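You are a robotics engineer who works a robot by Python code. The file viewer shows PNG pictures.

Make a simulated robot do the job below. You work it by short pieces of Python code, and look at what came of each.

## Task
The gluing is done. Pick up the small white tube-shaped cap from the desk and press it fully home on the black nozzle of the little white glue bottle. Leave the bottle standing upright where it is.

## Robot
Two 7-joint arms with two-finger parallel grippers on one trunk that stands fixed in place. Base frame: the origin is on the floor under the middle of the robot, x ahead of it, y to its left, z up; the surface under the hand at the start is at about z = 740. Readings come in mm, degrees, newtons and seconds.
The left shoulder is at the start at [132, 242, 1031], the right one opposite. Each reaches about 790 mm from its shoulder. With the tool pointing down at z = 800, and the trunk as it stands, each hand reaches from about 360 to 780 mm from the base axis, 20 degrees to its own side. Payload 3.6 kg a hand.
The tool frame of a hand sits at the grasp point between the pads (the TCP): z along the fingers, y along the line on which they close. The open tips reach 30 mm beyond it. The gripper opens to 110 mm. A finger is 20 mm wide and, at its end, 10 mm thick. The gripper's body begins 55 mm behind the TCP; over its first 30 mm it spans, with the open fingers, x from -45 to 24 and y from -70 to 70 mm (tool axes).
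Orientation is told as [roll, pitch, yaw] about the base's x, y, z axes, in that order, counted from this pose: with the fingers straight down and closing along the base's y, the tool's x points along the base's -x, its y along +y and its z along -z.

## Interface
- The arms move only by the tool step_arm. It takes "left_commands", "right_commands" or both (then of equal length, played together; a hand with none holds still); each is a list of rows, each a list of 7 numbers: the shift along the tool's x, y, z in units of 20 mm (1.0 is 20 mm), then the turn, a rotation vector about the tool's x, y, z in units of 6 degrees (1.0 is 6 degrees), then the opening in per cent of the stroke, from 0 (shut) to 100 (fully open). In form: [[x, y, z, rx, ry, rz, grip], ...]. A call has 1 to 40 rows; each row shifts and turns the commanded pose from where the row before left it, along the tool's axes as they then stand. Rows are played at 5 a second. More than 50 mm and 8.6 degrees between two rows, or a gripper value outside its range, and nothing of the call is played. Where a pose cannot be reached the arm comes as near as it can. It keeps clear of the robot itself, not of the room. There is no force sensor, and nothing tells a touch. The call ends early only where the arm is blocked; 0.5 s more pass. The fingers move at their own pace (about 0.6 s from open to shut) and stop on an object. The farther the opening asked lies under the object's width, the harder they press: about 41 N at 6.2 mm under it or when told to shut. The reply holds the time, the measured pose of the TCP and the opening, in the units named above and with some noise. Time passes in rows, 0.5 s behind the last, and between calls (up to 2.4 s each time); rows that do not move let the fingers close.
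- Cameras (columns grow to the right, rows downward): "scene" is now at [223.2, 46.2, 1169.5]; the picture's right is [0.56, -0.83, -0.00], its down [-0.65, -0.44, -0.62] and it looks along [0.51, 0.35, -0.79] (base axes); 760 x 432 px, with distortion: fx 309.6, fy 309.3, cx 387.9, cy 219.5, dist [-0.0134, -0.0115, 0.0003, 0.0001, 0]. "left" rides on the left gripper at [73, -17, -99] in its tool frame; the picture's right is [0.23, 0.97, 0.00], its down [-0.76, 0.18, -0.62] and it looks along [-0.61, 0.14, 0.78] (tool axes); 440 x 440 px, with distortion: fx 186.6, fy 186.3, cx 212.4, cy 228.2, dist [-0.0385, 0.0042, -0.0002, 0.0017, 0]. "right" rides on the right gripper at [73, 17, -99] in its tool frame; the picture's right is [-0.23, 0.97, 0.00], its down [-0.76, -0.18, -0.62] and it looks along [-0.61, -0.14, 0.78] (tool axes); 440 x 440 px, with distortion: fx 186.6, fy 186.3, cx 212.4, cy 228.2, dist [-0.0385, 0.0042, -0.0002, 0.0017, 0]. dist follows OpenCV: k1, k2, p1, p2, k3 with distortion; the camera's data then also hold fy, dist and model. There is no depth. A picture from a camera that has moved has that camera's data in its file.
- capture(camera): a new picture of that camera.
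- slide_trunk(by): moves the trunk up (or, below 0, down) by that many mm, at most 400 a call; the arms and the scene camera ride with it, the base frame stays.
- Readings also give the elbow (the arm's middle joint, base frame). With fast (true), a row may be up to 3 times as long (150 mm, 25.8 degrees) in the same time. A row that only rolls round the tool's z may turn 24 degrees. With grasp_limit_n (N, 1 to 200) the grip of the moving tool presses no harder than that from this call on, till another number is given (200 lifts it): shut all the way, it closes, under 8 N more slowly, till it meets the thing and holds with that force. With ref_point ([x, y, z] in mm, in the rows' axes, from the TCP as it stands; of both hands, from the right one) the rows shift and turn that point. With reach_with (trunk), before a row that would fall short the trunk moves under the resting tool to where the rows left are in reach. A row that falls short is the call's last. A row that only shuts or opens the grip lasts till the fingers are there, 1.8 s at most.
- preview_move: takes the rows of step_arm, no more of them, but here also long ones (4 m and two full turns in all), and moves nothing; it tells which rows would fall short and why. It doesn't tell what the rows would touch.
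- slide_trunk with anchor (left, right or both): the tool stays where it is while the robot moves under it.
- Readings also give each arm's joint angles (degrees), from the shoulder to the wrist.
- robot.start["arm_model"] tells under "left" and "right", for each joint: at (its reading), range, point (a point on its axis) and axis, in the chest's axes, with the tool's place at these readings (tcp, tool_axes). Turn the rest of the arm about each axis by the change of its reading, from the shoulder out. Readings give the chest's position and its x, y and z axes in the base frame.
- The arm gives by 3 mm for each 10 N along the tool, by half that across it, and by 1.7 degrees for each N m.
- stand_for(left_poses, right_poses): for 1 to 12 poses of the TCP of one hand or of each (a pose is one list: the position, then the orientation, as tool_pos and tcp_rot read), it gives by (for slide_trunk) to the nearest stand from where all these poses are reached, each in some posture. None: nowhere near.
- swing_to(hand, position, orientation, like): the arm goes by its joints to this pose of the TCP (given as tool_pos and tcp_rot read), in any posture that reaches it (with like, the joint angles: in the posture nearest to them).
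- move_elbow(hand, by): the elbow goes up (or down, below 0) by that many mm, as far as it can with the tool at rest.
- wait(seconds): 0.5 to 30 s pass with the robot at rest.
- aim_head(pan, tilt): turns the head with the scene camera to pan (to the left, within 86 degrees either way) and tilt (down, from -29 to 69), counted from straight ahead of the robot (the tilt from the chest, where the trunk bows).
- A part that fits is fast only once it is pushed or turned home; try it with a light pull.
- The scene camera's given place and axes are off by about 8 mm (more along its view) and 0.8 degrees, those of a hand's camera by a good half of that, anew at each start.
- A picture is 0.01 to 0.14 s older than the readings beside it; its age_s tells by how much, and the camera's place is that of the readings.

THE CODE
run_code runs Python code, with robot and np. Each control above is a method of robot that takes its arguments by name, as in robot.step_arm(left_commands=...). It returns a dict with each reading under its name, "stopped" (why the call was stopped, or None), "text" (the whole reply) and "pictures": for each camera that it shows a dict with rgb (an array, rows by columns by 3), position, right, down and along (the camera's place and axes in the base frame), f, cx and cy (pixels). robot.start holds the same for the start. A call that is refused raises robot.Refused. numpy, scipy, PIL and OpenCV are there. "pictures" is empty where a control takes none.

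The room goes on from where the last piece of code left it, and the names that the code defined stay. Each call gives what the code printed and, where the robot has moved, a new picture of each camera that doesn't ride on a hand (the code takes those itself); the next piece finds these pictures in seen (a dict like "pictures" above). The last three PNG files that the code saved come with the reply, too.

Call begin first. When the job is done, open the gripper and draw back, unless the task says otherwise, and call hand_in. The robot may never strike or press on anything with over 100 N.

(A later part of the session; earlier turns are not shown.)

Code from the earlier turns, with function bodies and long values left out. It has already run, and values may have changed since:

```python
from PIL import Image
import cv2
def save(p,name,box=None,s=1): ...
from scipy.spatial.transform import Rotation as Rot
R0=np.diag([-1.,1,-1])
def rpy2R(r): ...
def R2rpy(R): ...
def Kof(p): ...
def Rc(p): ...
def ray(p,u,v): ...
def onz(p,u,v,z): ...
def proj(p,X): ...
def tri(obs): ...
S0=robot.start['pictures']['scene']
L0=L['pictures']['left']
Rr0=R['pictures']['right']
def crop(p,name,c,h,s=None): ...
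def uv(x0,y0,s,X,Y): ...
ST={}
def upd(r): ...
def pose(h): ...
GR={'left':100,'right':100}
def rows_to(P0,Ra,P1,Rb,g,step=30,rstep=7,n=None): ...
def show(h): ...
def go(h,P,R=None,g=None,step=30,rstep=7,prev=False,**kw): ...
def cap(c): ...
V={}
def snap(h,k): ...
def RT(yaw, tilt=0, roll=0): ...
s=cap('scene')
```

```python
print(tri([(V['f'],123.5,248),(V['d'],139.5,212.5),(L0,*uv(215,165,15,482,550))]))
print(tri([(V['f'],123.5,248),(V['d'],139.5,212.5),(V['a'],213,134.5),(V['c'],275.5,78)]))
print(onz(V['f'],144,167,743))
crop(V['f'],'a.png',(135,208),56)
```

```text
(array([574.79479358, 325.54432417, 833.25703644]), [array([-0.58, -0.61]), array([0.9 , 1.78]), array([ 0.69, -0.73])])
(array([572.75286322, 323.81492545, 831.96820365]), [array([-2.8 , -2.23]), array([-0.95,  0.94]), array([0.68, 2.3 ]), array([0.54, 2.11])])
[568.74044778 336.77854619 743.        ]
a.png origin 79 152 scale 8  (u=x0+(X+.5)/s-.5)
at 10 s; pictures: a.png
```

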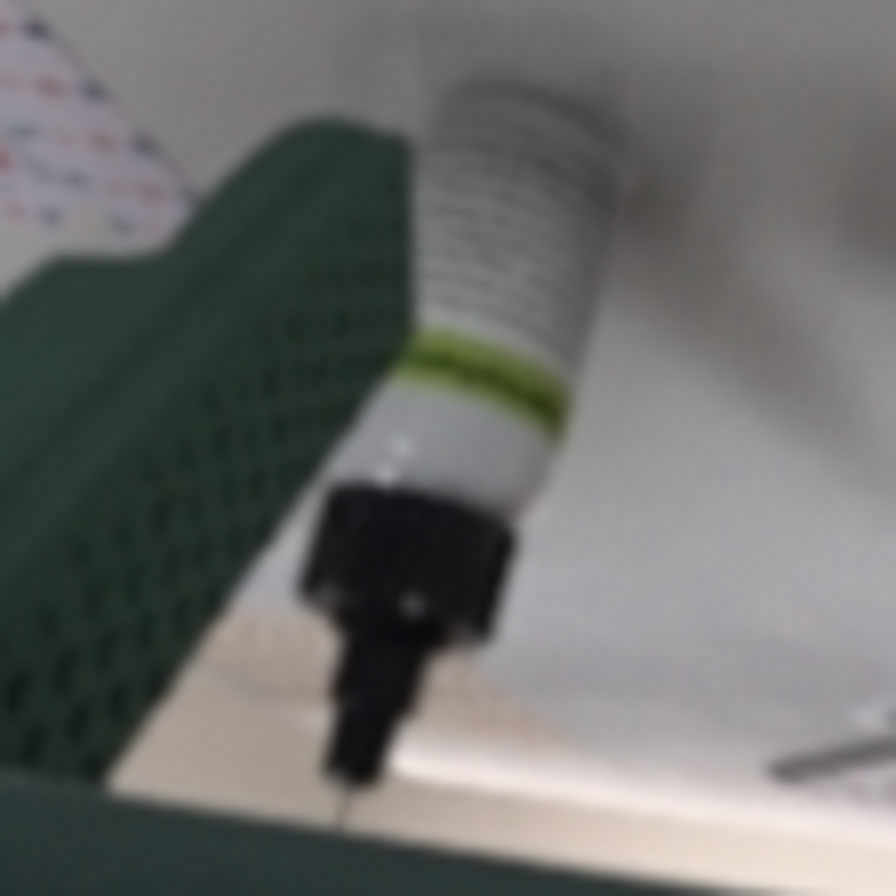

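```python
print('tub',onz(V['d'],218,220,743),onz(V['f'],222,207,743),onz(V['f'],267,228,743),onz(V['f'],195,220,743))
B=np.array([617,378,0.]);fv=np.array([.585,-.811,0]);nv=np.array([.811,.585,0]);Z=np.array([0,0,1.])
go('left',B-30*fv+22*nv+812*Z,RT(-54,45),g=55)
go('left',B+30*fv+22*nv+793*Z,RT(-54,45),step=15);snap('left','g')
save(V['g'],'f.png',s=2)
crop(V['g'],'a.png',proj(V['g'],[625,367,750])[0],30)
```

```text
tub [698.13142485 353.01032464 743.        ] [691.5109368  347.20901868 743.        ] [800.5226404  363.61983669 743.        ] [713.96690628 259.89416748 743.        ]
left [616.0, 415.7, 810.4] [0.1, -44.9, -54.1] w 61.0 j [69.7, 69.1, -52.7, 79.3, 133.8, -70.9, -39.1] el [247.9, 526.7, 962.5] stopped None
left [651.4, 365.6, 793.5] [0.2, -44.8, -54.2] w 61.0 j [72.4, 60.2, -54.5, 76.5, 125.9, -68.5, -34.6] el [283.7, 501.7, 943.5] stopped None
a.png origin 163 111 scale 15  (u=x0+(X+.5)/s-.5)
at 12 s; pictures: scene, f.png, a.png
```

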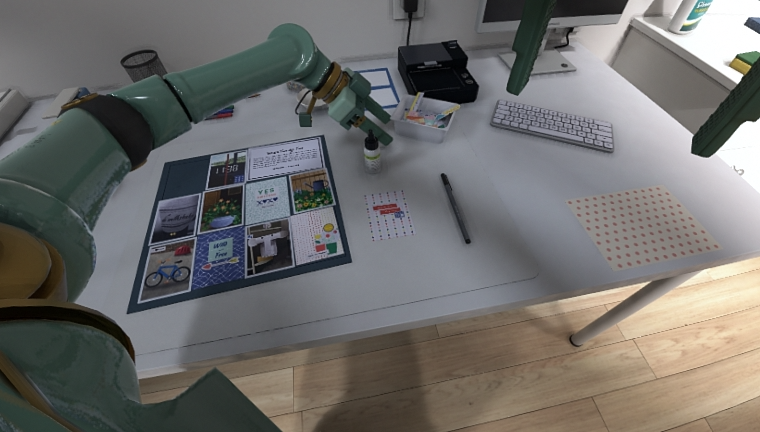

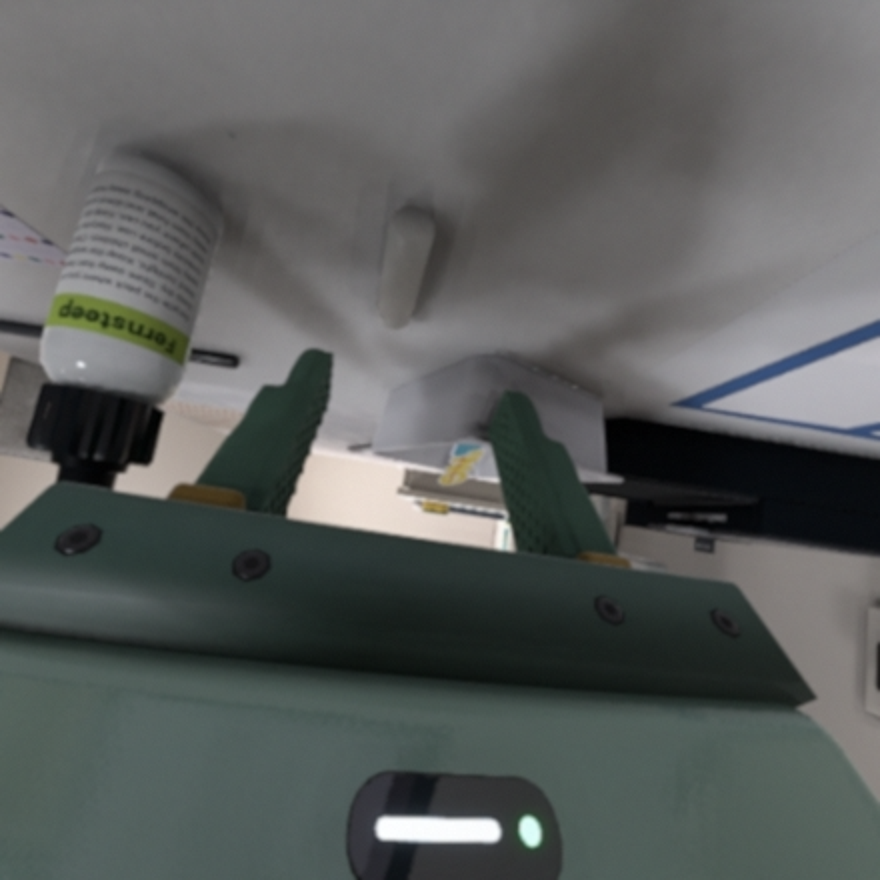

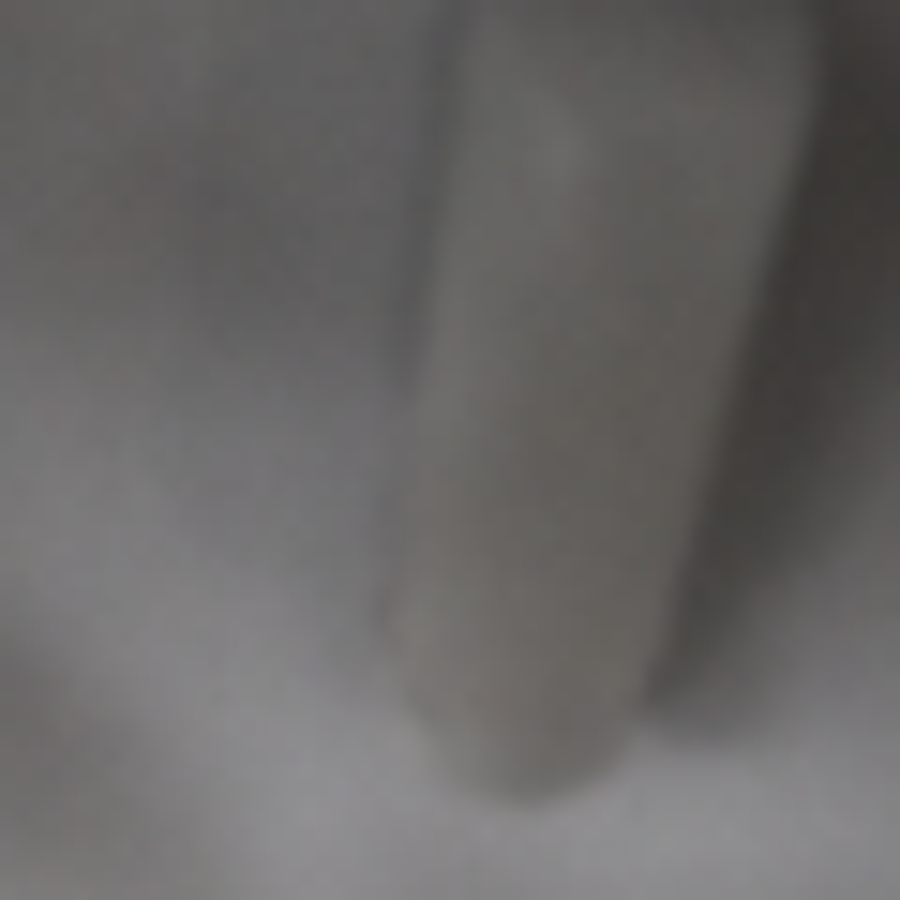

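```python
def cropc(p,name,c,h,s=None,lo=1,hi=99.5):
    x0=int(round(c[0]-h));y0=int(round(c[1]-h));s=s or 900//(2*h)
    a=np.array(Image.fromarray(p['rgb']).crop((x0,y0,x0+2*h,y0+2*h))).astype(float)
    l,u=np.percentile(a,[lo,hi]);a=np.clip((a-l)/(u-l),0,1)*255
    Image.fromarray(a.astype(np.uint8)).resize((2*h*s,2*h*s),Image.BICUBIC).save(name);print(name,'origin',x0,y0,'scale',s)
def avg(h,n=4):
    ps=[cap(h) for i in range(n)]
    p=dict(ps[0]);p['rgb']=np.round(np.mean([q['rgb'].astype(float) for q in ps],0)).astype(np.uint8)
    p['position']=np.mean([q['position'] for q in ps],0)
    Rm=Rot.from_matrix(np.array([Rc(q) for q in ps])).mean().as_matrix()
    p['right'],p['down'],p['along']=Rm.T;p['cam']=h
    print(np.array([q['position'] for q in ps]).round(2).tolist())
    return p
V['g']=avg('left',6)
cropc(V['g'],'a.png',(203,133),45)
r=robot.capture(camera='left');print(r.keys(),r['pictures']['left'].keys())
```

```text
[[567.2, 454.3, 812.9], [567.2, 454.3, 812.9], [567.2, 454.3, 812.9], [567.2, 454.3, 812.9], [567.2, 454.3, 812.9], [567.2, 454.3, 812.9]]
a.png origin 158 88 scale 10
dict_keys(['stopped', 'text', 'taken', 'pictures']) dict_keys(['position', 'right', 'down', 'along', 'f', 'cx', 'cy', 'fy', 'dist', 'model', 'age_s', 'rgb'])
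at 12 s; pictures: a.png
```

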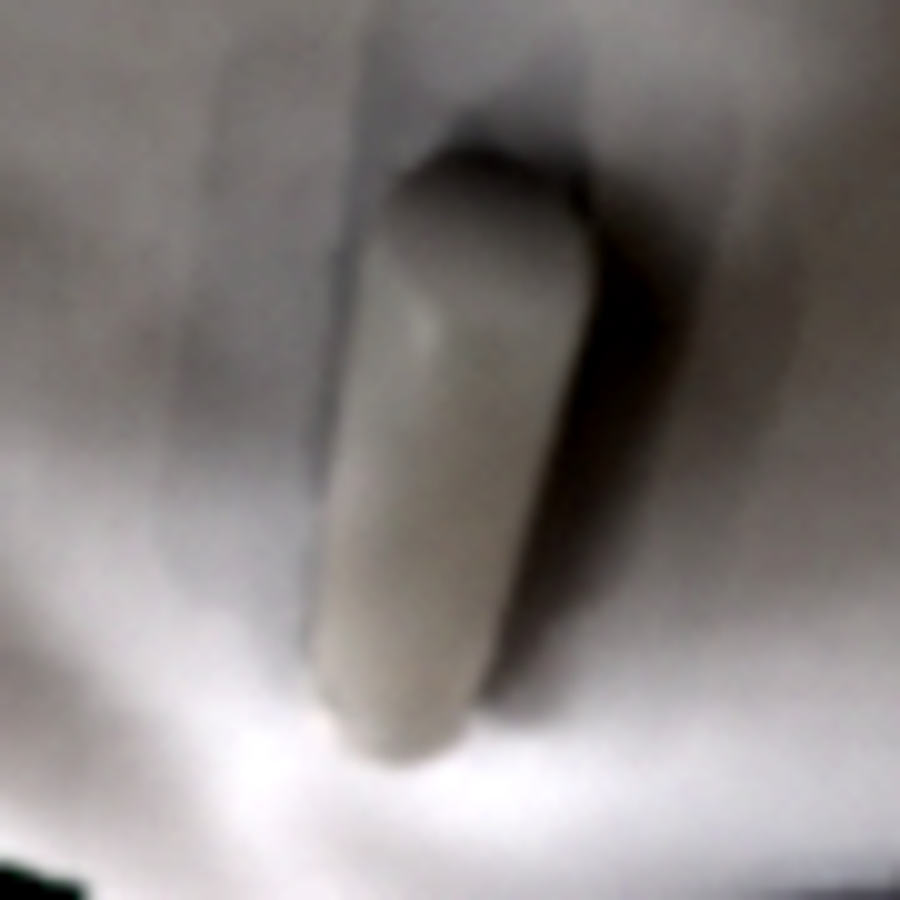

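```python
go('left',B-50*fv+22*nv+830*Z,RT(-54,45))
go('left',[540,460,900],RT(-54,20),g=100);snap('left','h')
go('left',[500,440,880],RT(-100,0));snap('left','i')
go('left',[500,400,900],RT(-54,0,25));snap('left','j')
go('left',[500,430,880],RT(0,15));snap('left','k')
go('left',[520,440,900],RT(50,0));snap('left','l')
go('left',[500,440,900],RT(100,-15));snap('left','m')
Image.fromarray(np.vstack([np.hstack([V[k]['rgb'] for k in 'hij']),np.hstack([V[k]['rgb'] for k in 'klm'])])).save('a.png')
```

```text
left [604.4, 431.5, 830.8] [0.2, -45.2, -54.1] w 61.0 j [69.0, 71.7, -50.0, 79.7, 136.7, -74.0, -38.9] el [233.2, 531.6, 969.9] stopped None
left [540.4, 459.7, 900.2] [-0.2, -20.1, -53.5] w 110.0 j [85.7, 77.4, -53.9, 91.3, 133.4, -108.0, -5.6] el [221.2, 539.4, 1014.6] stopped None
left [500.0, 440.4, 878.9] [0.0, -0.2, -100.6] w 110.0 j [85.5, 75.0, -55.8, 102.8, 133.7, -129.3, -28.2] el [234.3, 536.0, 1003.9] stopped None
left [499.3, 399.6, 900.6] [25.1, 0.1, -53.8] w 110.0 j [87.1, 77.1, -57.7, 125.9, 109.9, -122.1, 31.5] el [222.5, 537.5, 1011.3] stopped None
left [501.3, 429.6, 880.0] [-0.1, -14.9, 0.2] w 110.0 j [83.4, 83.8, -57.0, 114.8, 116.0, -103.4, 62.5] el [192.1, 549.0, 1023.4] stopped None
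left [519.7, 442.0, 899.9] [0.0, 0.0, 50.2] w 110.0 j [97.7, 72.1, -65.8, 97.4, 136.7, -131.8, 122.9] el [254.2, 529.2, 1019.6] stopped None
left [500.1, 438.3, 901.2] [0.0, 14.9, 99.8] w 110.0 j [98.1, 79.9, -68.5, 97.9, 141.8, -116.0, 157.9] el [215.9, 541.5, 1028.8] stopped None
at 25 s; pictures: scene, a.png
```

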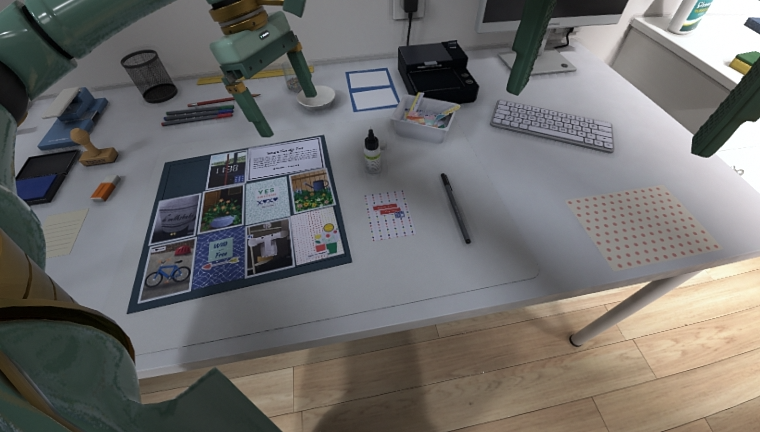

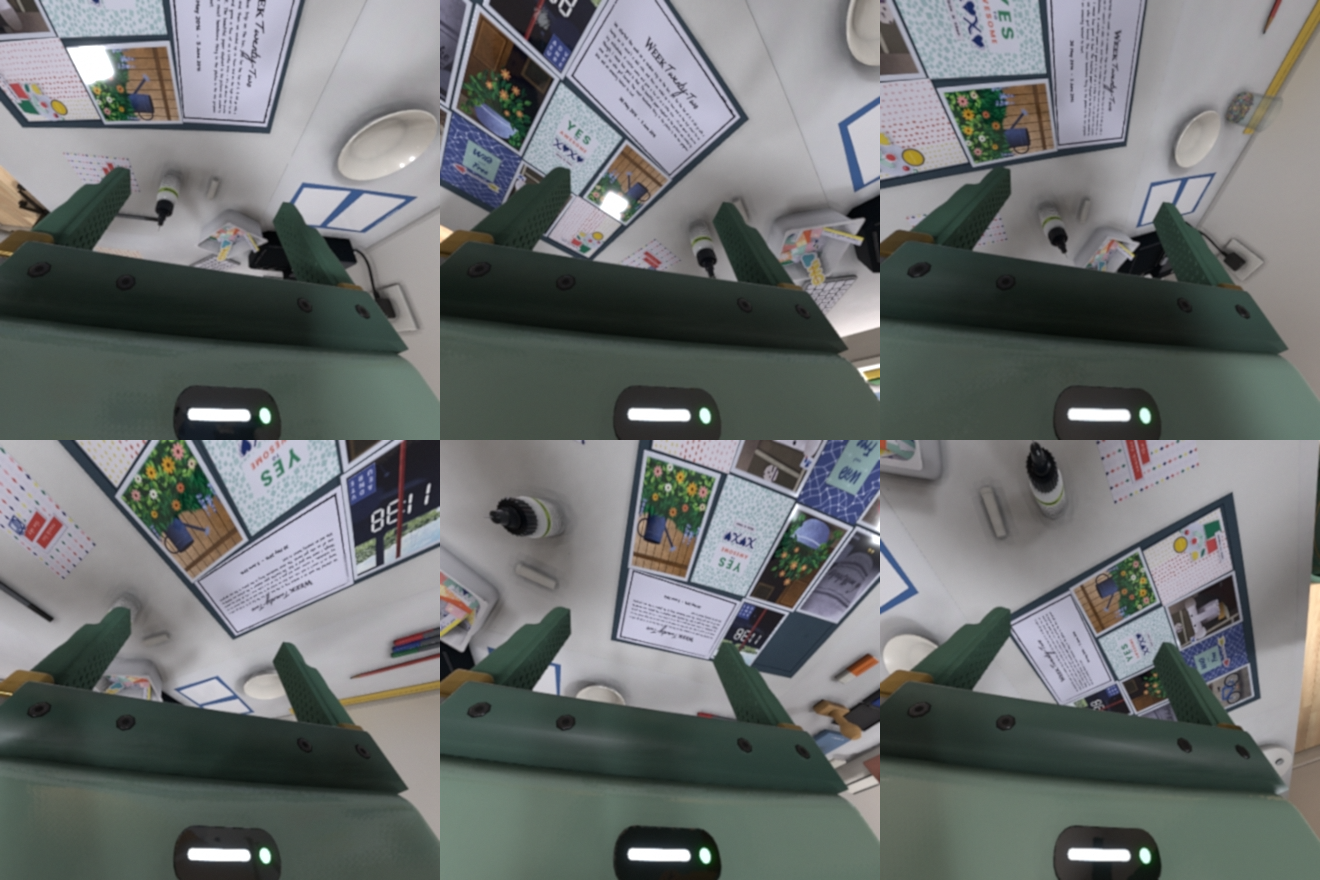

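```python
from scipy.optimize import least_squares
CAL={'left':np.zeros(6),'right':np.zeros(6),'scene':np.zeros(6)}
def cor(p,c=None):
    if c is None:c=CAL[p['cam']]
    q=dict(p);R=Rc(p);U,_,Vt=np.linalg.svd(R);R=U@Vt
    q['position']=np.array(p['position'])+R@c[:3];Rn=R@Rot.from_rotvec(np.radians(c[3:6])).as_matrix()
    q['right'],q['down'],q['along']=Rn.T;return q
ML=np.zeros((440,440),np.uint8);cv2.fillPoly(ML,[np.array([[3,3],[436,3],[436,290],[380,290],[320,215],[290,190],[262,215],[280,270],[110,245],[140,195],[135,158],[80,175],[3,225]])],1)
MR=ML[:,::-1].copy()
MR=np.zeros((440,440),np.uint8);cv2.fillPoly(MR,[np.array([[3,3],[436,3],[436,230],[345,180],[300,163],[283,195],[315,250],[145,275],[162,222],[140,196],[100,225],[45,290],[3,290]])],1)
res=0.7;gx,gy=np.meshgrid(np.arange(280,680,res),np.arange(170,720,res))
def ortho(p,z):
    X=np.stack([gx.ravel(),gy.ravel(),np.full(gx.size,z)],1)
    c=(X-p['position'])@Rc(p);x=c[:,0]/c[:,2];y=c[:,1]/c[:,2];r2=x*x+y*y
    k1,k2,p1,p2,_=p['dist'];f=1+k1*r2+k2*r2*r2
    u=(x*f+2*p1*x*y+p2*(r2+2*x*x))*p['f']+p['cx'];v=(y*f+p1*(r2+2*y*y)+2*p2*x*y)*p['fy']+p['cy']
    u[(c[:,2]<1)|(r2>3)]=-10
    u=u.reshape(gx.shape).astype(np.float32);v=v.reshape(gx.shape).astype(np.float32)
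    g=cv2.cvtColor(p['rgb'],cv2.COLOR_RGB2GRAY).astype(np.float32)
    M={'left':ML,'right':MR}.get(p['cam'],np.ones(g.shape,np.uint8))*(p['rgb'].min(2)<240)
    return cv2.remap(g,u,v,cv2.INTER_CUBIC),cv2.remap(M.astype(np.uint8),u,v,cv2.INTER_NEAREST)
O={k:ortho(cor(V[k]),743) for k in V}
Image.fromarray(np.vstack([np.hstack([(O[k][0]*O[k][1]).clip(0,255) for k in ks]) for ks in (['L0','a','d','h'],['i','k','l','m'])]).astype(np.uint8)).resize((1400,960)).save('a.png')
```

```text
at 25 s; pictures: a.png
```

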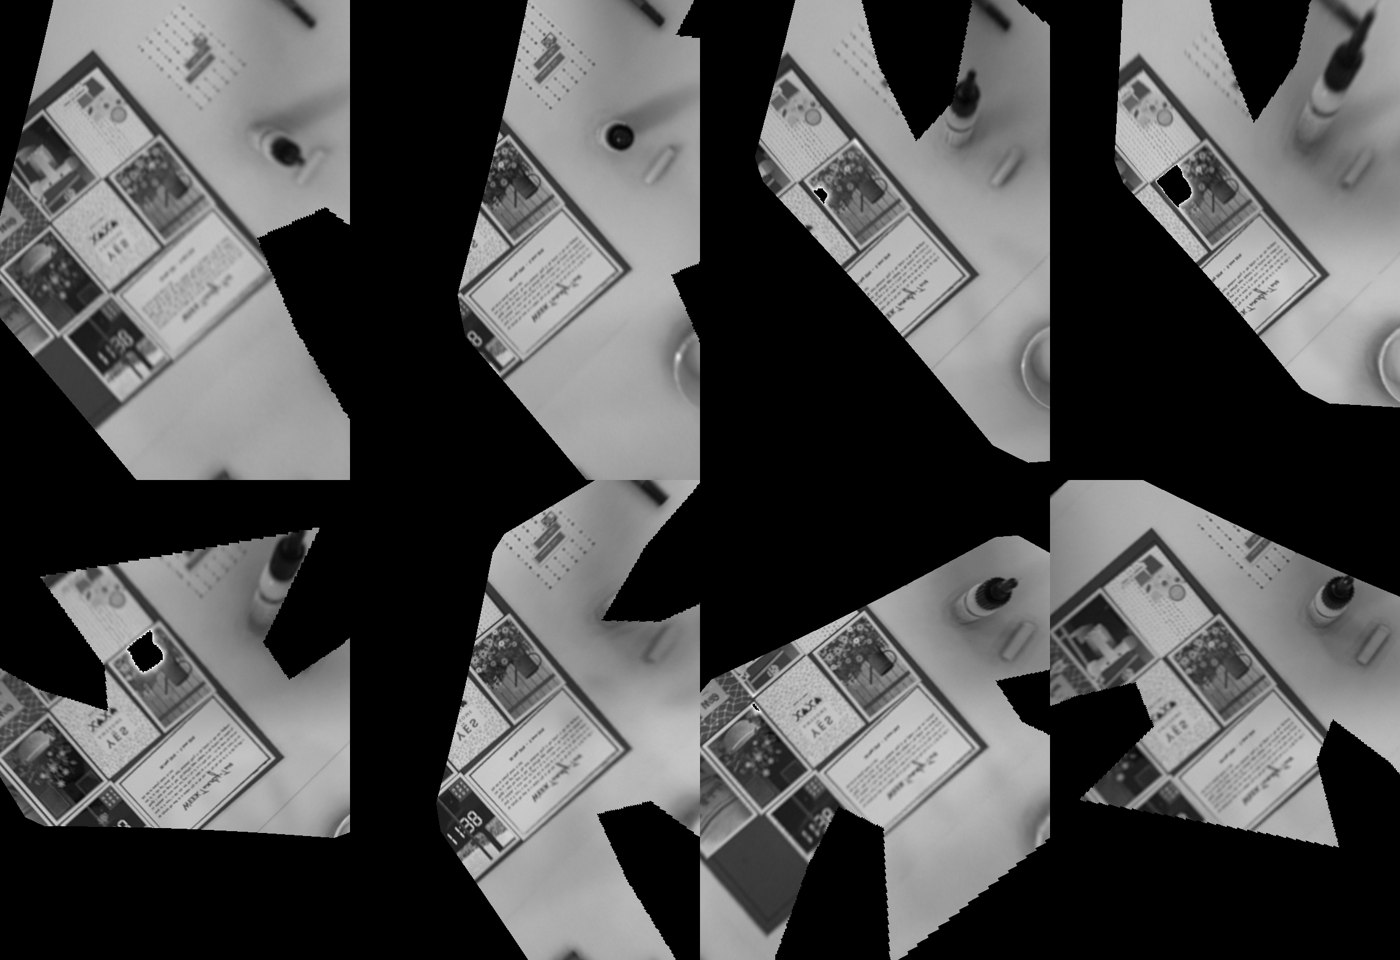

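```python
S0['cam']='scene';Rr0['cam']='right';V['S0']=S0;V['R0']=Rr0
def toG(x,y):return [(x-280)/res,(y-170)/res]
PM=np.zeros(gx.shape,np.uint8)
cv2.fillPoly(PM,[np.array([toG(607,480),toG(386,222),toG(150,420),toG(370,680)],np.int32)],1)
cv2.fillPoly(PM,[np.array([toG(440,225),toG(495,178),toG(555,243),toG(505,290)],np.int32)],1)
def match(keys,z,sr=14,hw=20):
    O={k:ortho(cor(V[k]),z) for k in keys}
    G={k:cv2.GaussianBlur(O[k][0],(0,0),1.5) for k in keys}
    tracks=[];used=np.ones(gx.shape,np.uint8)
    for ref in [k for k in ['k','i','h','l','m','a','L0'] if k in keys]:
        m=cv2.erode(O[ref][1],np.ones((2*hw+5,)*2,np.uint8),borderValue=0)*PM*used
        pts=cv2.goodFeaturesToTrack(G[ref],100,0.05,22,mask=m,blockSize=15)
        if pts is None:continue
        for x,y in pts[:,0].astype(int):
            cv2.circle(used,(int(x),int(y)),20,0,-1)
            T=G[ref][y-hw:y+hw+1,x-hw:x+hw+1];tr=[]
            for k in keys:
                H=hw+sr
                if y-H<0 or x-H<0 or y+H+1>gx.shape[0] or x+H+1>gx.shape[1]:continue
                c=cv2.matchTemplate(G[k][y-H:y+H+1,x-H:x+H+1],T,cv2.TM_CCOEFF_NORMED)
                j,i=np.unravel_index(c.argmax(),c.shape)
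                if c[j,i]<.85 or min(i,j)==0 or max(i,j)==2*sr:continue
                if O[k][1][y+j-sr-hw:y+j-sr+hw+1,x+i-sr-hw:x+i-sr+hw+1].min()==0:continue
                d=c[j-1:j+2,i-1:i+2].astype(float)
                g=np.array([d[1,2]-d[1,0],d[2,1]-d[0,1]])/2
                hxy=(d[2,2]+d[0,0]-d[0,2]-d[2,0])/4
                Hh=np.array([[d[1,2]+d[1,0]-2*d[1,1],hxy],[hxy,d[2,1]+d[0,1]-2*d[1,1]]])
                s=-np.linalg.solve(Hh,g)
                if abs(s).max()>1:continue
                X=[280+(x+i-sr+s[0])*res,170+(y+j-sr+s[1])*res,z]
                tr.append((k,proj(cor(V[k]),X)[0]))
            if len(tr)>=3:tracks.append(([280+x*res,170+y*res],tr))
    return tracks
def BA(keys,z0,sp=.3,sr_=.08):
    tr=match(keys,z0);n=len(tr);cams=['left','right','scene']
    ob={k:[(i,u) for i,(X,t) in enumerate(tr) for kk,u in t if kk==k] for k in keys}
    ob={k:(np.array([i for i,u in o]),np.array([u for i,u in o])) for k,o in ob.items() if len(o)>0}
    ks=list(ob);m=len(ks)
    def f(x,parts=False):
        cal=x[:18].reshape(3,6);z=x[18];dv=x[19:19+6*m].reshape(m,6);P=np.c_[x[19+6*m:].reshape(n,2),np.full(n,z)]
        r=[]
        for j,k in enumerate(ks):
            p=cor(V[k],cal[cams.index(V[k]['cam'])]+dv[j]);r.append(((proj(p,P[ob[k][0]])-ob[k][1])/.25).ravel())
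        if parts:return {k:(len(a)//2,round(float(np.sqrt(np.mean(a**2))*.25),2)) for k,a in zip(ks,r)}
        return np.concatenate(r+[(dv/([sp]*3+[sr_]*3)).ravel(),(cal/np.array([[3]*3+[.4]*3]*2+[[6]*3+[.7]*3])).ravel()])
    x0=np.r_[np.concatenate([CAL[c] for c in cams]),z0,np.zeros(6*m),np.array([t[0] for t in tr]).ravel()]
    s=least_squares(f,x0,loss='soft_l1',f_scale=2,max_nfev=25)
    sd=np.sqrt(np.diag(np.linalg.inv(s.jac.T@s.jac)))
    for j,c in enumerate(cams):CAL[c]=s.x[6*j:6*j+6];print(c,CAL[c].round(2),sd[6*j:6*j+6].round(2))
    print('z',s.x[18],sd[18],n,f(s.x,True))
    DV={k:s.x[19+6*j:25+6*j] for j,k in enumerate(ks)}
    return s.x[18],DV,np.c_[s.x[19+6*m:].reshape(n,2),np.full(n,s.x[18])]
keys=['L0','a','b','c','d','e','f','h','i','j','k','l','m','S0','R0']
zd,DV,PP=BA(keys,743)
zd,DV,PP=BA(keys,zd)
for k in DV:print(k,DV[k].round(2))
```

```text
left [ 2.13  1.27  7.79 -0.26  0.5  -0.18] [0.29 0.51 0.62 0.06 0.08 0.07]
right [-6.3  -2.46  0.42 -0.81  0.37 -0.4 ] [1.69 2.52 2.28 0.32 0.19 0.22]
scene [ 1.97 -1.34 -4.78 -0.41 -0.07 -0.92] [2.23 2.25 1.94 0.23 0.21 0.16]
z 742.9485685425609 0.6547325155255861 90 {'L0': (72, 0.19), 'a': (48, 0.13), 'b': (11, 1.84), 'c': (14, 2.74), 'd': (36, 0.55), 'e': (19, 0.16), 'f': (8, 2.45), 'h': (33, 0.15), 'i': (37, 0.16), 'j': (40, 0.08), 'k': (58, 0.42), 'l': (49, 0.67), 'm': (26, 2.1), 'S0': (20, 1.45), 'R0': (10, 0.45)}
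left [ 2.87  1.52  9.05 -0.26  0.35 -0.11] [0.22 0.44 0.53 0.05 0.07 0.07]
right [-0.19 -4.73  2.07 -0.9   0.1  -0.38] [0.87 1.3  1.36 0.18 0.12 0.13]
scene [ 2.74 -1.91  6.74 -0.55 -0.49 -0.15] [0.91 0.8  1.   0.1  0.11 0.11]
z 743.6038220886838 0.602710032496112 132 {'L0': (119, 0.12), 'a': (53, 0.1), 'b': (11, 0.08), 'c': (16, 0.1), 'd': (40, 0.15), 'e': (22, 0.09), 'f': (19, 0.21), 'h': (39, 0.17), 'i': (73, 0.15), 'j': (43, 0.07), 'k': (67, 0.1), 'l': (79, 0.07), 'm': (81, 0.12), 'S0': (119, 0.18), 'R0': (50, 0.19)}
L0 [ 0.01  0.18  0.03 -0.05 -0.01 -0.  ]
a [-0.04  0.21 -0.85  0.03 -0.01  0.08]
b [-0.03  0.04 -0.11  0.01  0.03 -0.02]
c [ 0.17 -0.01  0.02 -0.02  0.01  0.03]
d [ 0.14  0.36 -0.18 -0.1   0.07  0.03]
e [ 0.18  0.15  0.42 -0.04  0.11  0.04]
f [-0.86 -0.26  0.36 -0.15 -0.08 -0.16]
h [-0.25 -0.24  0.11 -0.06  0.03  0.1 ]
i [ 0.32 -0.02 -0.66  0.14  0.22 -0.02]
j [ 0.08 -0.62  0.03  0.09  0.06  0.07]
k [-0.06  0.12 -0.43 -0.01 -0.15 -0.13]
l [-0.2  -0.04  0.26  0.01 -0.12 -0.04]
m [ 0.24 -0.02  1.35  0.22 -0.11 -0.02]
S0 [ 0.01 -0.    0.01 -0.01 -0.01 -0.  ]
R0 [-0.   -0.04  0.02 -0.02  0.   -0.01]
at 25 s; pictures: none, as the robot has not moved
```

```python
zd,DV,PP=BA(keys,zd,sp=.6,sr_=.12)
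def overlay(p,pts,name,c,h,lines=(),s=None,con=False):
    x0=int(round(c[0]-h));y0=int(round(c[1]-h));s=s or 900//(2*h)
    a=np.array(Image.fromarray(p['rgb']).crop((x0,y0,x0+2*h,y0+2*h))).astype(float)
    if con:l,u=np.percentile(a,[.5,99.5]);a=np.clip((a-l)/(u-l),0,1)*255
    im=np.array(Image.fromarray(a.astype(np.uint8)).resize((2*h*s,2*h*s),Image.BICUBIC))
    T=lambda u:((np.atleast_2d(u)-[x0,y0]+.5)*s-.5)
    for u,col in pts:
        for q in T(u):cv2.circle(im,(int(round(q[0])),int(round(q[1]))),3,col,-1)
    for u,col in lines:cv2.polylines(im,[np.round(T(u)).astype(np.int32)],False,col,1,cv2.LINE_AA)
    if name:Image.fromarray(im).save(name);print(name,'origin',x0,y0,'scale',s)
    return im
P,Rt=pose('left');p=V['m']
print(Rt.T@(p['position']-P), Rt.T@(cor(p)['position']-P))
def fing(sg,w=55):return np.array([[10,sg*w,-30],[10,sg*w,30],[-10,sg*w,30],[-10,sg*w,-30]])@Rt.T+P
ls=[(proj(q,fing(sg)),col) for sg in(1,-1) for q,col in((p,(255,0,0)),(cor(p),(255,255,0)))]
overlay(V['a'],[],'a.png',(110,205),50,ls);overlay(V['a'],[],'b.png',(300,240),50,ls);
```

```text
left [ 2.93  1.95  8.29 -0.31  0.29 -0.06] [0.33 0.66 0.84 0.06 0.09 0.09]
right [-0.64 -3.46  1.82 -0.73  0.08 -0.31] [1.16 1.49 1.6  0.2  0.15 0.16]
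scene [ 2.56 -2.07  5.46 -0.55 -0.45 -0.07] [1.24 1.11 1.54 0.13 0.15 0.15]
z 744.2300208746011 0.9514812766344587 124 {'L0': (113, 0.11), 'a': (51, 0.1), 'b': (10, 0.07), 'c': (15, 0.09), 'd': (40, 0.16), 'e': (21, 0.07), 'f': (16, 0.2), 'h': (37, 0.15), 'i': (69, 0.15), 'j': (42, 0.07), 'k': (63, 0.09), 'l': (72, 0.07), 'm': (77, 0.1), 'S0': (110, 0.16), 'R0': (48, 0.19)}
[ 74.65059431 -17.84293485 -99.65569951] [ 68.80837845 -13.46613967 -94.38130775]
a.png origin 60 155 scale 9
b.png origin 250 190 scale 9
at 25 s; pictures: a.png, b.png
```

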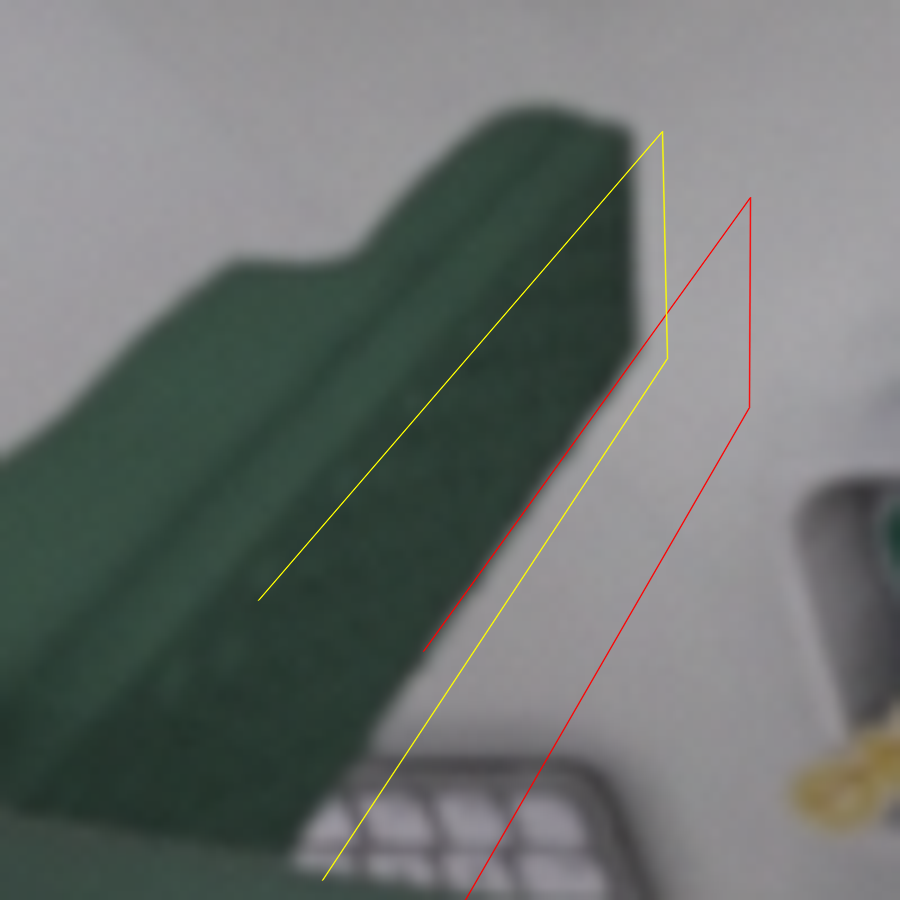

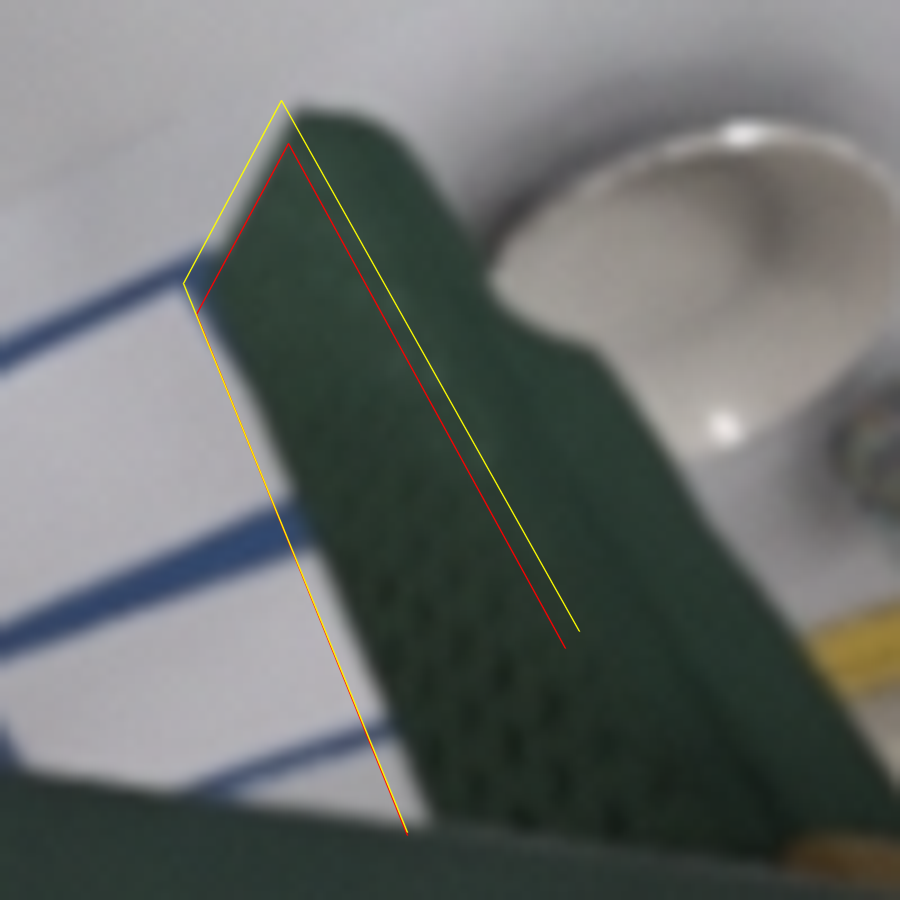

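```python
for i in range(5):
    upd(robot.wait(seconds=.5));p=cap('left');P,Rt=pose('left')
    print(P,ST['left_tcp_rot'],p['position'],(Rt.T@(p['position']-P)).round(2),p['age_s'],(Rt.T@Rc(p)).round(3).T.tolist())
print(V['m']['position'],V['m']['along'],p['along'])
V['m2']=p;p['cam']='left'
print(np.abs(V['m2']['rgb'].astype(float)-V['m']['rgb']).mean())
P,Rt=np.array(robot.start['left_tool_pos']),rpy2R(robot.start['left_tcp_rot']);print(Rt.T@(L0['position']-P))
```

```text
[500.2 438.4 901.1] [0.0, 15.0, 99.7] [ 525.6  395.5 1016.6] [ 74.87 -17.81 -99.51] 0.027 [[0.226, 0.974, -0.001], [-0.761, 0.176, -0.624], [-0.608, 0.142, 0.781]]
[500.2 438.4 901.1] [0.0, 15.0, 99.7] [ 525.5  395.4 1016.6] [ 74.95 -17.69 -99.49] 0.035 [[0.225, 0.974, -0.001], [-0.761, 0.176, -0.624], [-0.608, 0.141, 0.781]]
[500.2 438.3 901.1] [0.0, 14.9, 99.7] [ 525.6  395.4 1016.6] [ 74.7  -17.81 -99.64] 0.044 [[0.225, 0.974, -0.001], [-0.762, 0.176, -0.623], [-0.607, 0.141, 0.782]]
[500.2 438.3 901.1] [0.0, 14.9, 99.7] [ 525.5  395.4 1016.6] [ 74.68 -17.71 -99.65] 0.018 [[0.225, 0.974, -0.001], [-0.762, 0.176, -0.623], [-0.607, 0.141, 0.782]]
[500.2 438.4 901.1] [0.0, 14.9, 99.7] [ 525.5  395.4 1016.6] [ 74.78 -17.69 -99.62] 0.026 [[0.225, 0.974, -0.001], [-0.762, 0.176, -0.623], [-0.607, 0.141, 0.782]]
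[ 525.6  395.5 1016.7] [-0.2052  0.3545 -0.9123] [-0.2041  0.3557 -0.9121]
2.0679407713498623
[ 73.45630976 -17.17151748 -99.62835712]
at 27 s; pictures: scene
```

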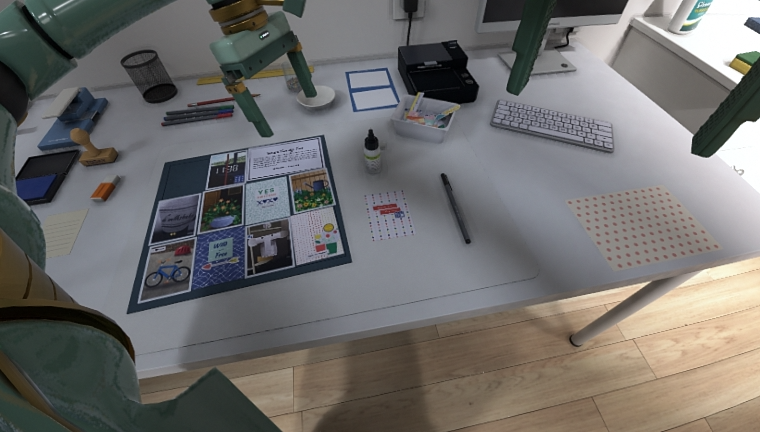

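```python
TP={'L0':([495.8, 242.3, 1029.7],[0.0,-0.1,0.1]),'a':([598.2, 328.9, 950.5],[0.0, -0.1, 0.1]),'b':([661.2, 400.5, 929.5],[-0.2, 0.4, 0.1]),'c':([658.7, 289.4, 931.7],[0.2, 0.1, -0.3]),'d':([592.0, 430.3, 927.9],[0.5, 0.0, -54.1]),'e':([569.6, 460.2, 831.4],[0.0, -0.3, -53.9]),'f':([586.6, 440.1, 819.1],[-0.6, -34.9, -53.8]),'g':([651.4, 365.6, 793.5],[0.2, -44.8, -54.2]),'h':([540.4, 459.7, 900.2],[-0.2, -20.1, -53.5]),'i':([500.0, 440.4, 878.9],[0.0, -0.2, -100.6]),'j':([499.3, 399.6, 900.6],[25.1, 0.1, -53.8]),'k':([501.3, 429.6, 880.0],[-0.1, -14.9, 0.2]),'l':([519.7, 442.0, 899.9],[0.0, 0.0, 50.2]),'m':([500.1, 438.3, 901.2],[0.0, 14.9, 99.8])}
Rref=None
for k,(P,r) in TP.items():
    Rt=rpy2R(r);M=Rt.T@Rc(V[k])
    if Rref is None:Rref=M
    q=cor(V[k],CAL['left']+DV.get(k,0))
    print(k,(Rt.T@(V[k]['position']-P)).round(2),np.degrees(Rot.from_matrix(M@Rref.T).as_rotvec()).round(2),'| true',(Rt.T@(q['position']-P)).round(2),np.degrees(Rot.from_matrix(Rt.T@Rc(q)@Rref.T).as_rotvec()).round(2))
```

```text
L0 [ 73.46 -17.17 -99.63] [-0. -0. -0.] | true [ 67.43 -12.76 -94.6 ] [-0.24 -0.25 -0.22]
a [ 70.96 -16.68 -99.42] [0.02 0.03 0.01] | true [ 65.64 -12.47 -95.25] [-0.23 -0.21 -0.15]
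b [ 73.22 -17.12 -98.73] [-0.06 -0.15  0.09] | true [ 67.32 -12.96 -93.81] [-0.31 -0.41 -0.18]
c [ 71.38 -18.33 -98.84] [-0.09 -0.01  0.02] | true [ 65.68 -13.79 -93.52] [-0.35 -0.28 -0.19]
d [ 73.44 -17.71 -98.66] [ 0.05 -0.02 -0.09] | true [ 67.62 -13.18 -93.94] [-0.34 -0.41 -0.34]
e [ 73.68 -17.56 -98.59] [ 0.09 -0.12 -0.05] | true [ 67.29 -12.76 -92.99] [-0.3  -0.38 -0.3 ]
f [ 74.43 -16.92 -99.06] [-0.08 -0.12 -0.  ] | true [ 68.15 -13.45 -92.99] [-0.27 -0.7  -0.24]
g [ 72.33 -16.06 -99.22] [-0.1  -0.   -0.02] | true [ 66.48 -11.68 -93.95] [-0.36 -0.27 -0.24]
h [ 72.58 -16.16 -98.49] [ 0.01 -0.14 -0.11] | true [ 66.9  -12.14 -92.9 ] [-0.4  -0.53 -0.27]
i [ 72.16 -17.03 -99.05] [-0.25 -0.01  0.01] | true [ 66.78 -12.37 -94.31] [-0.66 -0.05 -0.37]
j [ 70.91 -15.7  -99.42] [-0.04 -0.05 -0.08] | true [ 65.66 -11.18 -93.55] [-0.42 -0.22 -0.32]
k [ 72.93 -15.84 -99.06] [ 0.01 -0.05  0.  ] | true [ 67.18 -11.42 -94.1 ] [-0.02 -0.41 -0.22]
l [ 74.33 -17.8  -99.7 ] [-0.15 -0.06 -0.18] | true [ 68.17 -13.7  -94.15] [-0.29 -0.29 -0.36]
m [ 74.65 -17.84 -99.66] [-0.11  0.02 -0.  ] | true [ 68.04 -12.84 -93.32] [-0.16  0.03 -0.17]
at 27 s; pictures: none, as the robot has not moved
```

```python
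Vb=dict(V);CALb={k:v.copy() for k,v in CAL.items()};DVb=DV
print('cam-based rms',np.sqrt(np.mean(np.array([DV[k] for k in DV if k in TP])**2,0)).round(2))
for k,(P,r) in TP.items():
    Rt=rpy2R(r);q=dict(Vb[k]);q['position']=np.array(P)+Rt@[73,-17,-99];q['right'],q['down'],q['along']=(Rt@Rref).T;V[k]=q
zd2,DV2,PP2=BA(keys,zd,sp=.6,sr_=.12)
print('tcp-based rms',np.sqrt(np.mean(np.array([DV2[k] for k in DV2 if k in TP])**2,0)).round(2))
for k in DV2:print(k,DV2[k].round(2),DVb[k].round(2))
```

```text
cam-based rms [0.37 0.32 0.64 0.15 0.12 0.07]
left [ 3.14  2.11  7.81 -0.39  0.33 -0.06] [0.32 0.65 0.83 0.06 0.09 0.09]
right [ 0.39 -3.64  1.5  -0.72  0.06 -0.31] [1.16 1.47 1.57 0.2  0.15 0.16]
scene [ 1.6  -2.62  5.95 -0.55 -0.43 -0.07] [1.25 1.1  1.53 0.13 0.15 0.15]
z 744.8031520759341 0.958858535867548 130 {'L0': (117, 0.11), 'a': (53, 0.09), 'b': (10, 0.06), 'c': (17, 0.09), 'd': (41, 0.16), 'e': (22, 0.07), 'f': (17, 0.22), 'h': (38, 0.15), 'i': (72, 0.15), 'j': (44, 0.06), 'k': (66, 0.1), 'l': (79, 0.07), 'm': (80, 0.11), 'S0': (118, 0.17), 'R0': (50, 0.19)}
tcp-based rms [0.55 0.48 0.42 0.17 0.16 0.08]
L0 [ 0.33  0.08 -0.33  0.09 -0.03  0.02] [ 0.    0.31 -0.08  0.01 -0.02 -0.01]
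a [ 0.11  1.11 -0.57 -0.05 -0.07  0.08] [-0.04  0.26 -1.21  0.02 -0.05  0.05]
b [-0.02  0.16 -0.04 -0.02  0.    0.  ] [-0.21  0.2  -0.28  0.01  0.03 -0.04]
c [-0.29  0.18  0.15 -0.08 -0.14  0.07] [ 0.2  -0.12 -0.03 -0.01 -0.01  0.02]
d [-0.65 -0.23 -0.36  0.02  0.09 -0.02] [ 0.15  0.36 -0.44 -0.15  0.09  0.05]
e [-0.31 -0.54  0.43  0.06  0.05 -0.02] [ 0.3   0.28  0.64 -0.02  0.12  0.05]
f [-0.55 -0.95 -0.04 -0.21 -0.11 -0.15] [-0.98 -0.34  0.76 -0.29 -0.1  -0.1 ]
h [ 0.05 -0.32  0.59 -0.25  0.09  0.07] [-0.3  -0.4   0.09 -0.16  0.05  0.12]
i [-0.12  0.23 -0.19  0.16  0.37  0.13] [ 0.37  0.02 -0.65  0.18  0.26 -0.  ]
j [ 0.88  0.3   0.88 -0.08  0.25  0.03] [ 0.27 -0.8   0.13  0.06  0.12  0.07]
k [ 1.37  0.36 -0.   -0.06 -0.22 -0.15] [ 0.07  0.13 -0.3  -0.04 -0.19 -0.16]
l [-0.41 -0.16 -0.51  0.08  0.05 -0.1 ] [-0.36  0.02  0.38  0.05 -0.1  -0.04]
m [ 0.19 -0.08  0.32  0.46 -0.15  0.01] [ 0.43  0.03  1.38  0.31 -0.14 -0.04]
S0 [ 0.02 -0.03  0.05 -0.02 -0.01 -0.  ] [ 0.03 -0.02  0.05 -0.02 -0.01 -0.  ]
R0 [ 0.02 -0.13  0.06 -0.05  0.01 -0.03] [-0.03 -0.12  0.07 -0.05  0.01 -0.03]
at 27 s; pictures: none, as the robot has not moved
```

```python
V.update(Vb);CAL.update(CALb)
def grip(h,g,n=1,**kw):
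    GR[h]=g;r=upd(robot.step_arm(**{h+'_commands':[[0,0,0,0,0,0,g]]*n},**kw));show(h);return r
go('left',[520,330,960],RT(90,-10))
go('left',[520,200,900],RT(90,-10))
F={}
for g in (100,60,25,0):
    grip('left',g,4);F[g]=(cap('left'),ST['left_grip_width'])
ims=[np.array(Image.fromarray(F[g][0]['rgb'][150:270,100:320]).resize((880,480),Image.BICUBIC)) for g in F]
Image.fromarray(np.vstack([np.hstack(ims[:2]),np.hstack(ims[2:])])).save('a.png')
```

```text
left [521.4, 330.6, 958.2] [0.2, 9.9, 90.4] w 110.0 j [119.9, 64.9, -84.0, 102.1, 148.9, -122.7, 173.0] el [286.2, 511.3, 1064.8] stopped None
left [517.7, 200.4, 900.5] [-0.2, 10.2, 89.8] w 110.0 j [132.4, 49.3, -110.4, 110.5, 135.7, -88.9, 172.4] el [338.3, 462.4, 1115.6] stopped None
left [519.1, 199.9, 901.4] [-0.2, 10.2, 89.8] w 110.0 j [132.5, 49.2, -110.3, 110.4, 135.9, -89.0, 172.5] el [340.1, 459.4, 1113.9] stopped None
left [519.3, 199.6, 901.5] [-0.1, 10.2, 89.8] w 66.2 j [132.4, 49.1, -110.3, 110.3, 135.9, -89.0, 172.5] el [340.1, 459.4, 1113.9] stopped None
left [519.2, 200.0, 901.2] [-0.1, 10.3, 89.8] w 28.1 j [132.4, 49.2, -110.3, 110.3, 136.0, -89.0, 172.4] el [340.1, 459.4, 1113.9] stopped None
left [520.0, 199.3, 902.5] [0.0, 10.3, 89.8] w 0.2 j [132.4, 49.1, -110.3, 110.1, 136.1, -89.1, 172.3] el [340.1, 459.4, 1113.9] stopped None
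at 36 s; pictures: scene, a.png
```

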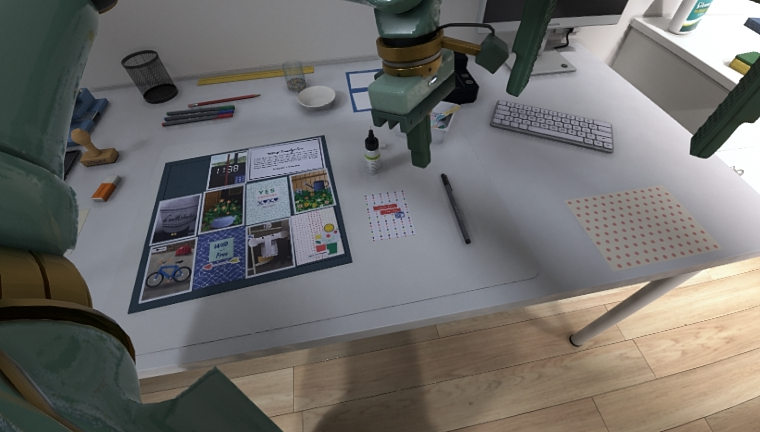

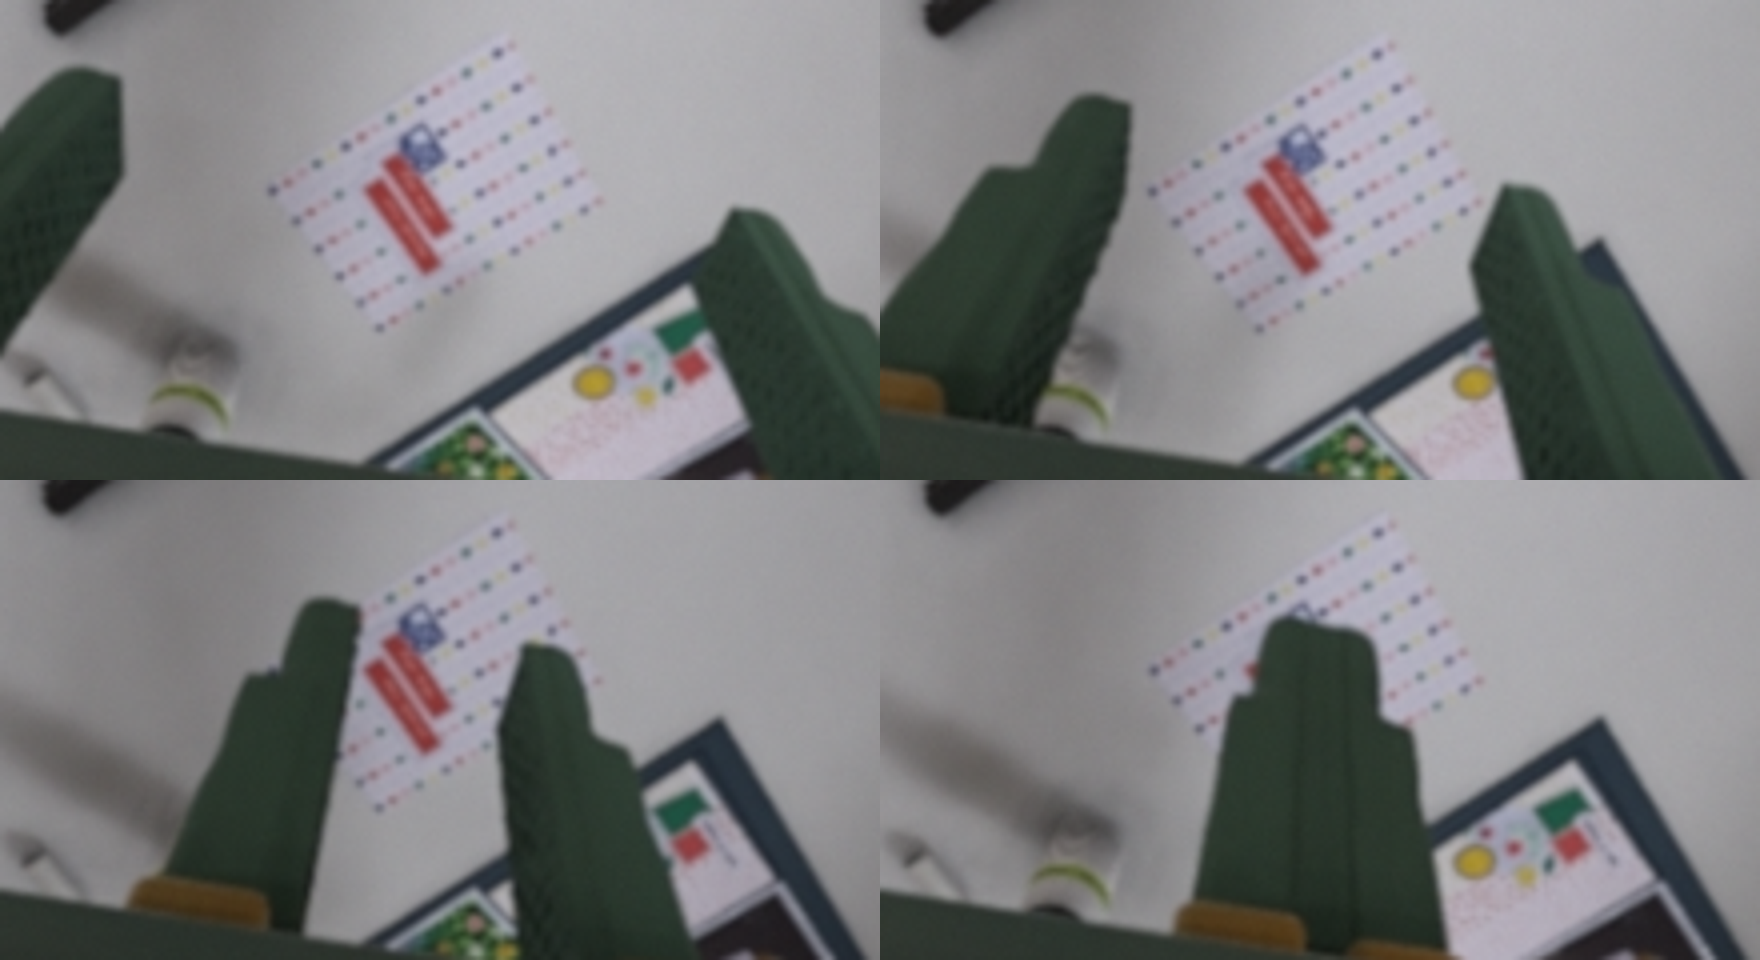

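```python
for g in F:print(g,F[g][0]['position'],F[g][0]['along'],F[g][1])
fc=[(110,-1,10,121,77),(110,-1,-10,125,173),(110,1,10,735,208),(66.2,-1,10,1131-880,103),(66.2,1,10,1504-880,184),(66.2,1,-10,1470-880,265),(28.1,-1,10,361,606-480),(28.1,1,10,524,643-480),(28.1,1,-10,497,728-480)]
Mtc=Rref@Rot.from_rotvec(np.radians(CAL['left'][3:])).as_matrix()
def toolcam(c,M=None):
    q=dict(L0);q['position']=np.array(c);q['right'],q['down'],q['along']=(Mtc if M is None else M).T;return q
def ff(x):
    q=toolcam(x[:3]);return np.concatenate([proj(q,[xx*x[4]/10,sg*(w/2+x[3]),30])[0]-uv(100,150,4,X,Y) for w,sg,xx,X,Y in fc])
s=least_squares(ff,[67,-13,-94,0,10]);print(s.x.round(2),s.fun.round(2))
```

```text
100 [ 535.3  145.7 1013.1] [-0.1373  0.4614 -0.8765] 110.0
60 [ 535.5  145.5 1013.2] [-0.1382  0.4611 -0.8765] 66.2
25 [ 535.5  145.9 1012.9] [-0.1388  0.461  -0.8765] 28.1
0 [ 535.9  145.6 1011.2] [-0.1399  0.4607 -0.8765] 0.2
[ 67.09 -12.78 -91.41   0.8    9.37] [-0.1  -0.15 -0.24  0.18 -0.36 -0.05  0.11  0.19  0.16 -0.04 -0.07  0.07
  0.13  0.26  0.28 -0.21  0.05 -0.27]
at 36 s; pictures: none, as the robot has not moved
```

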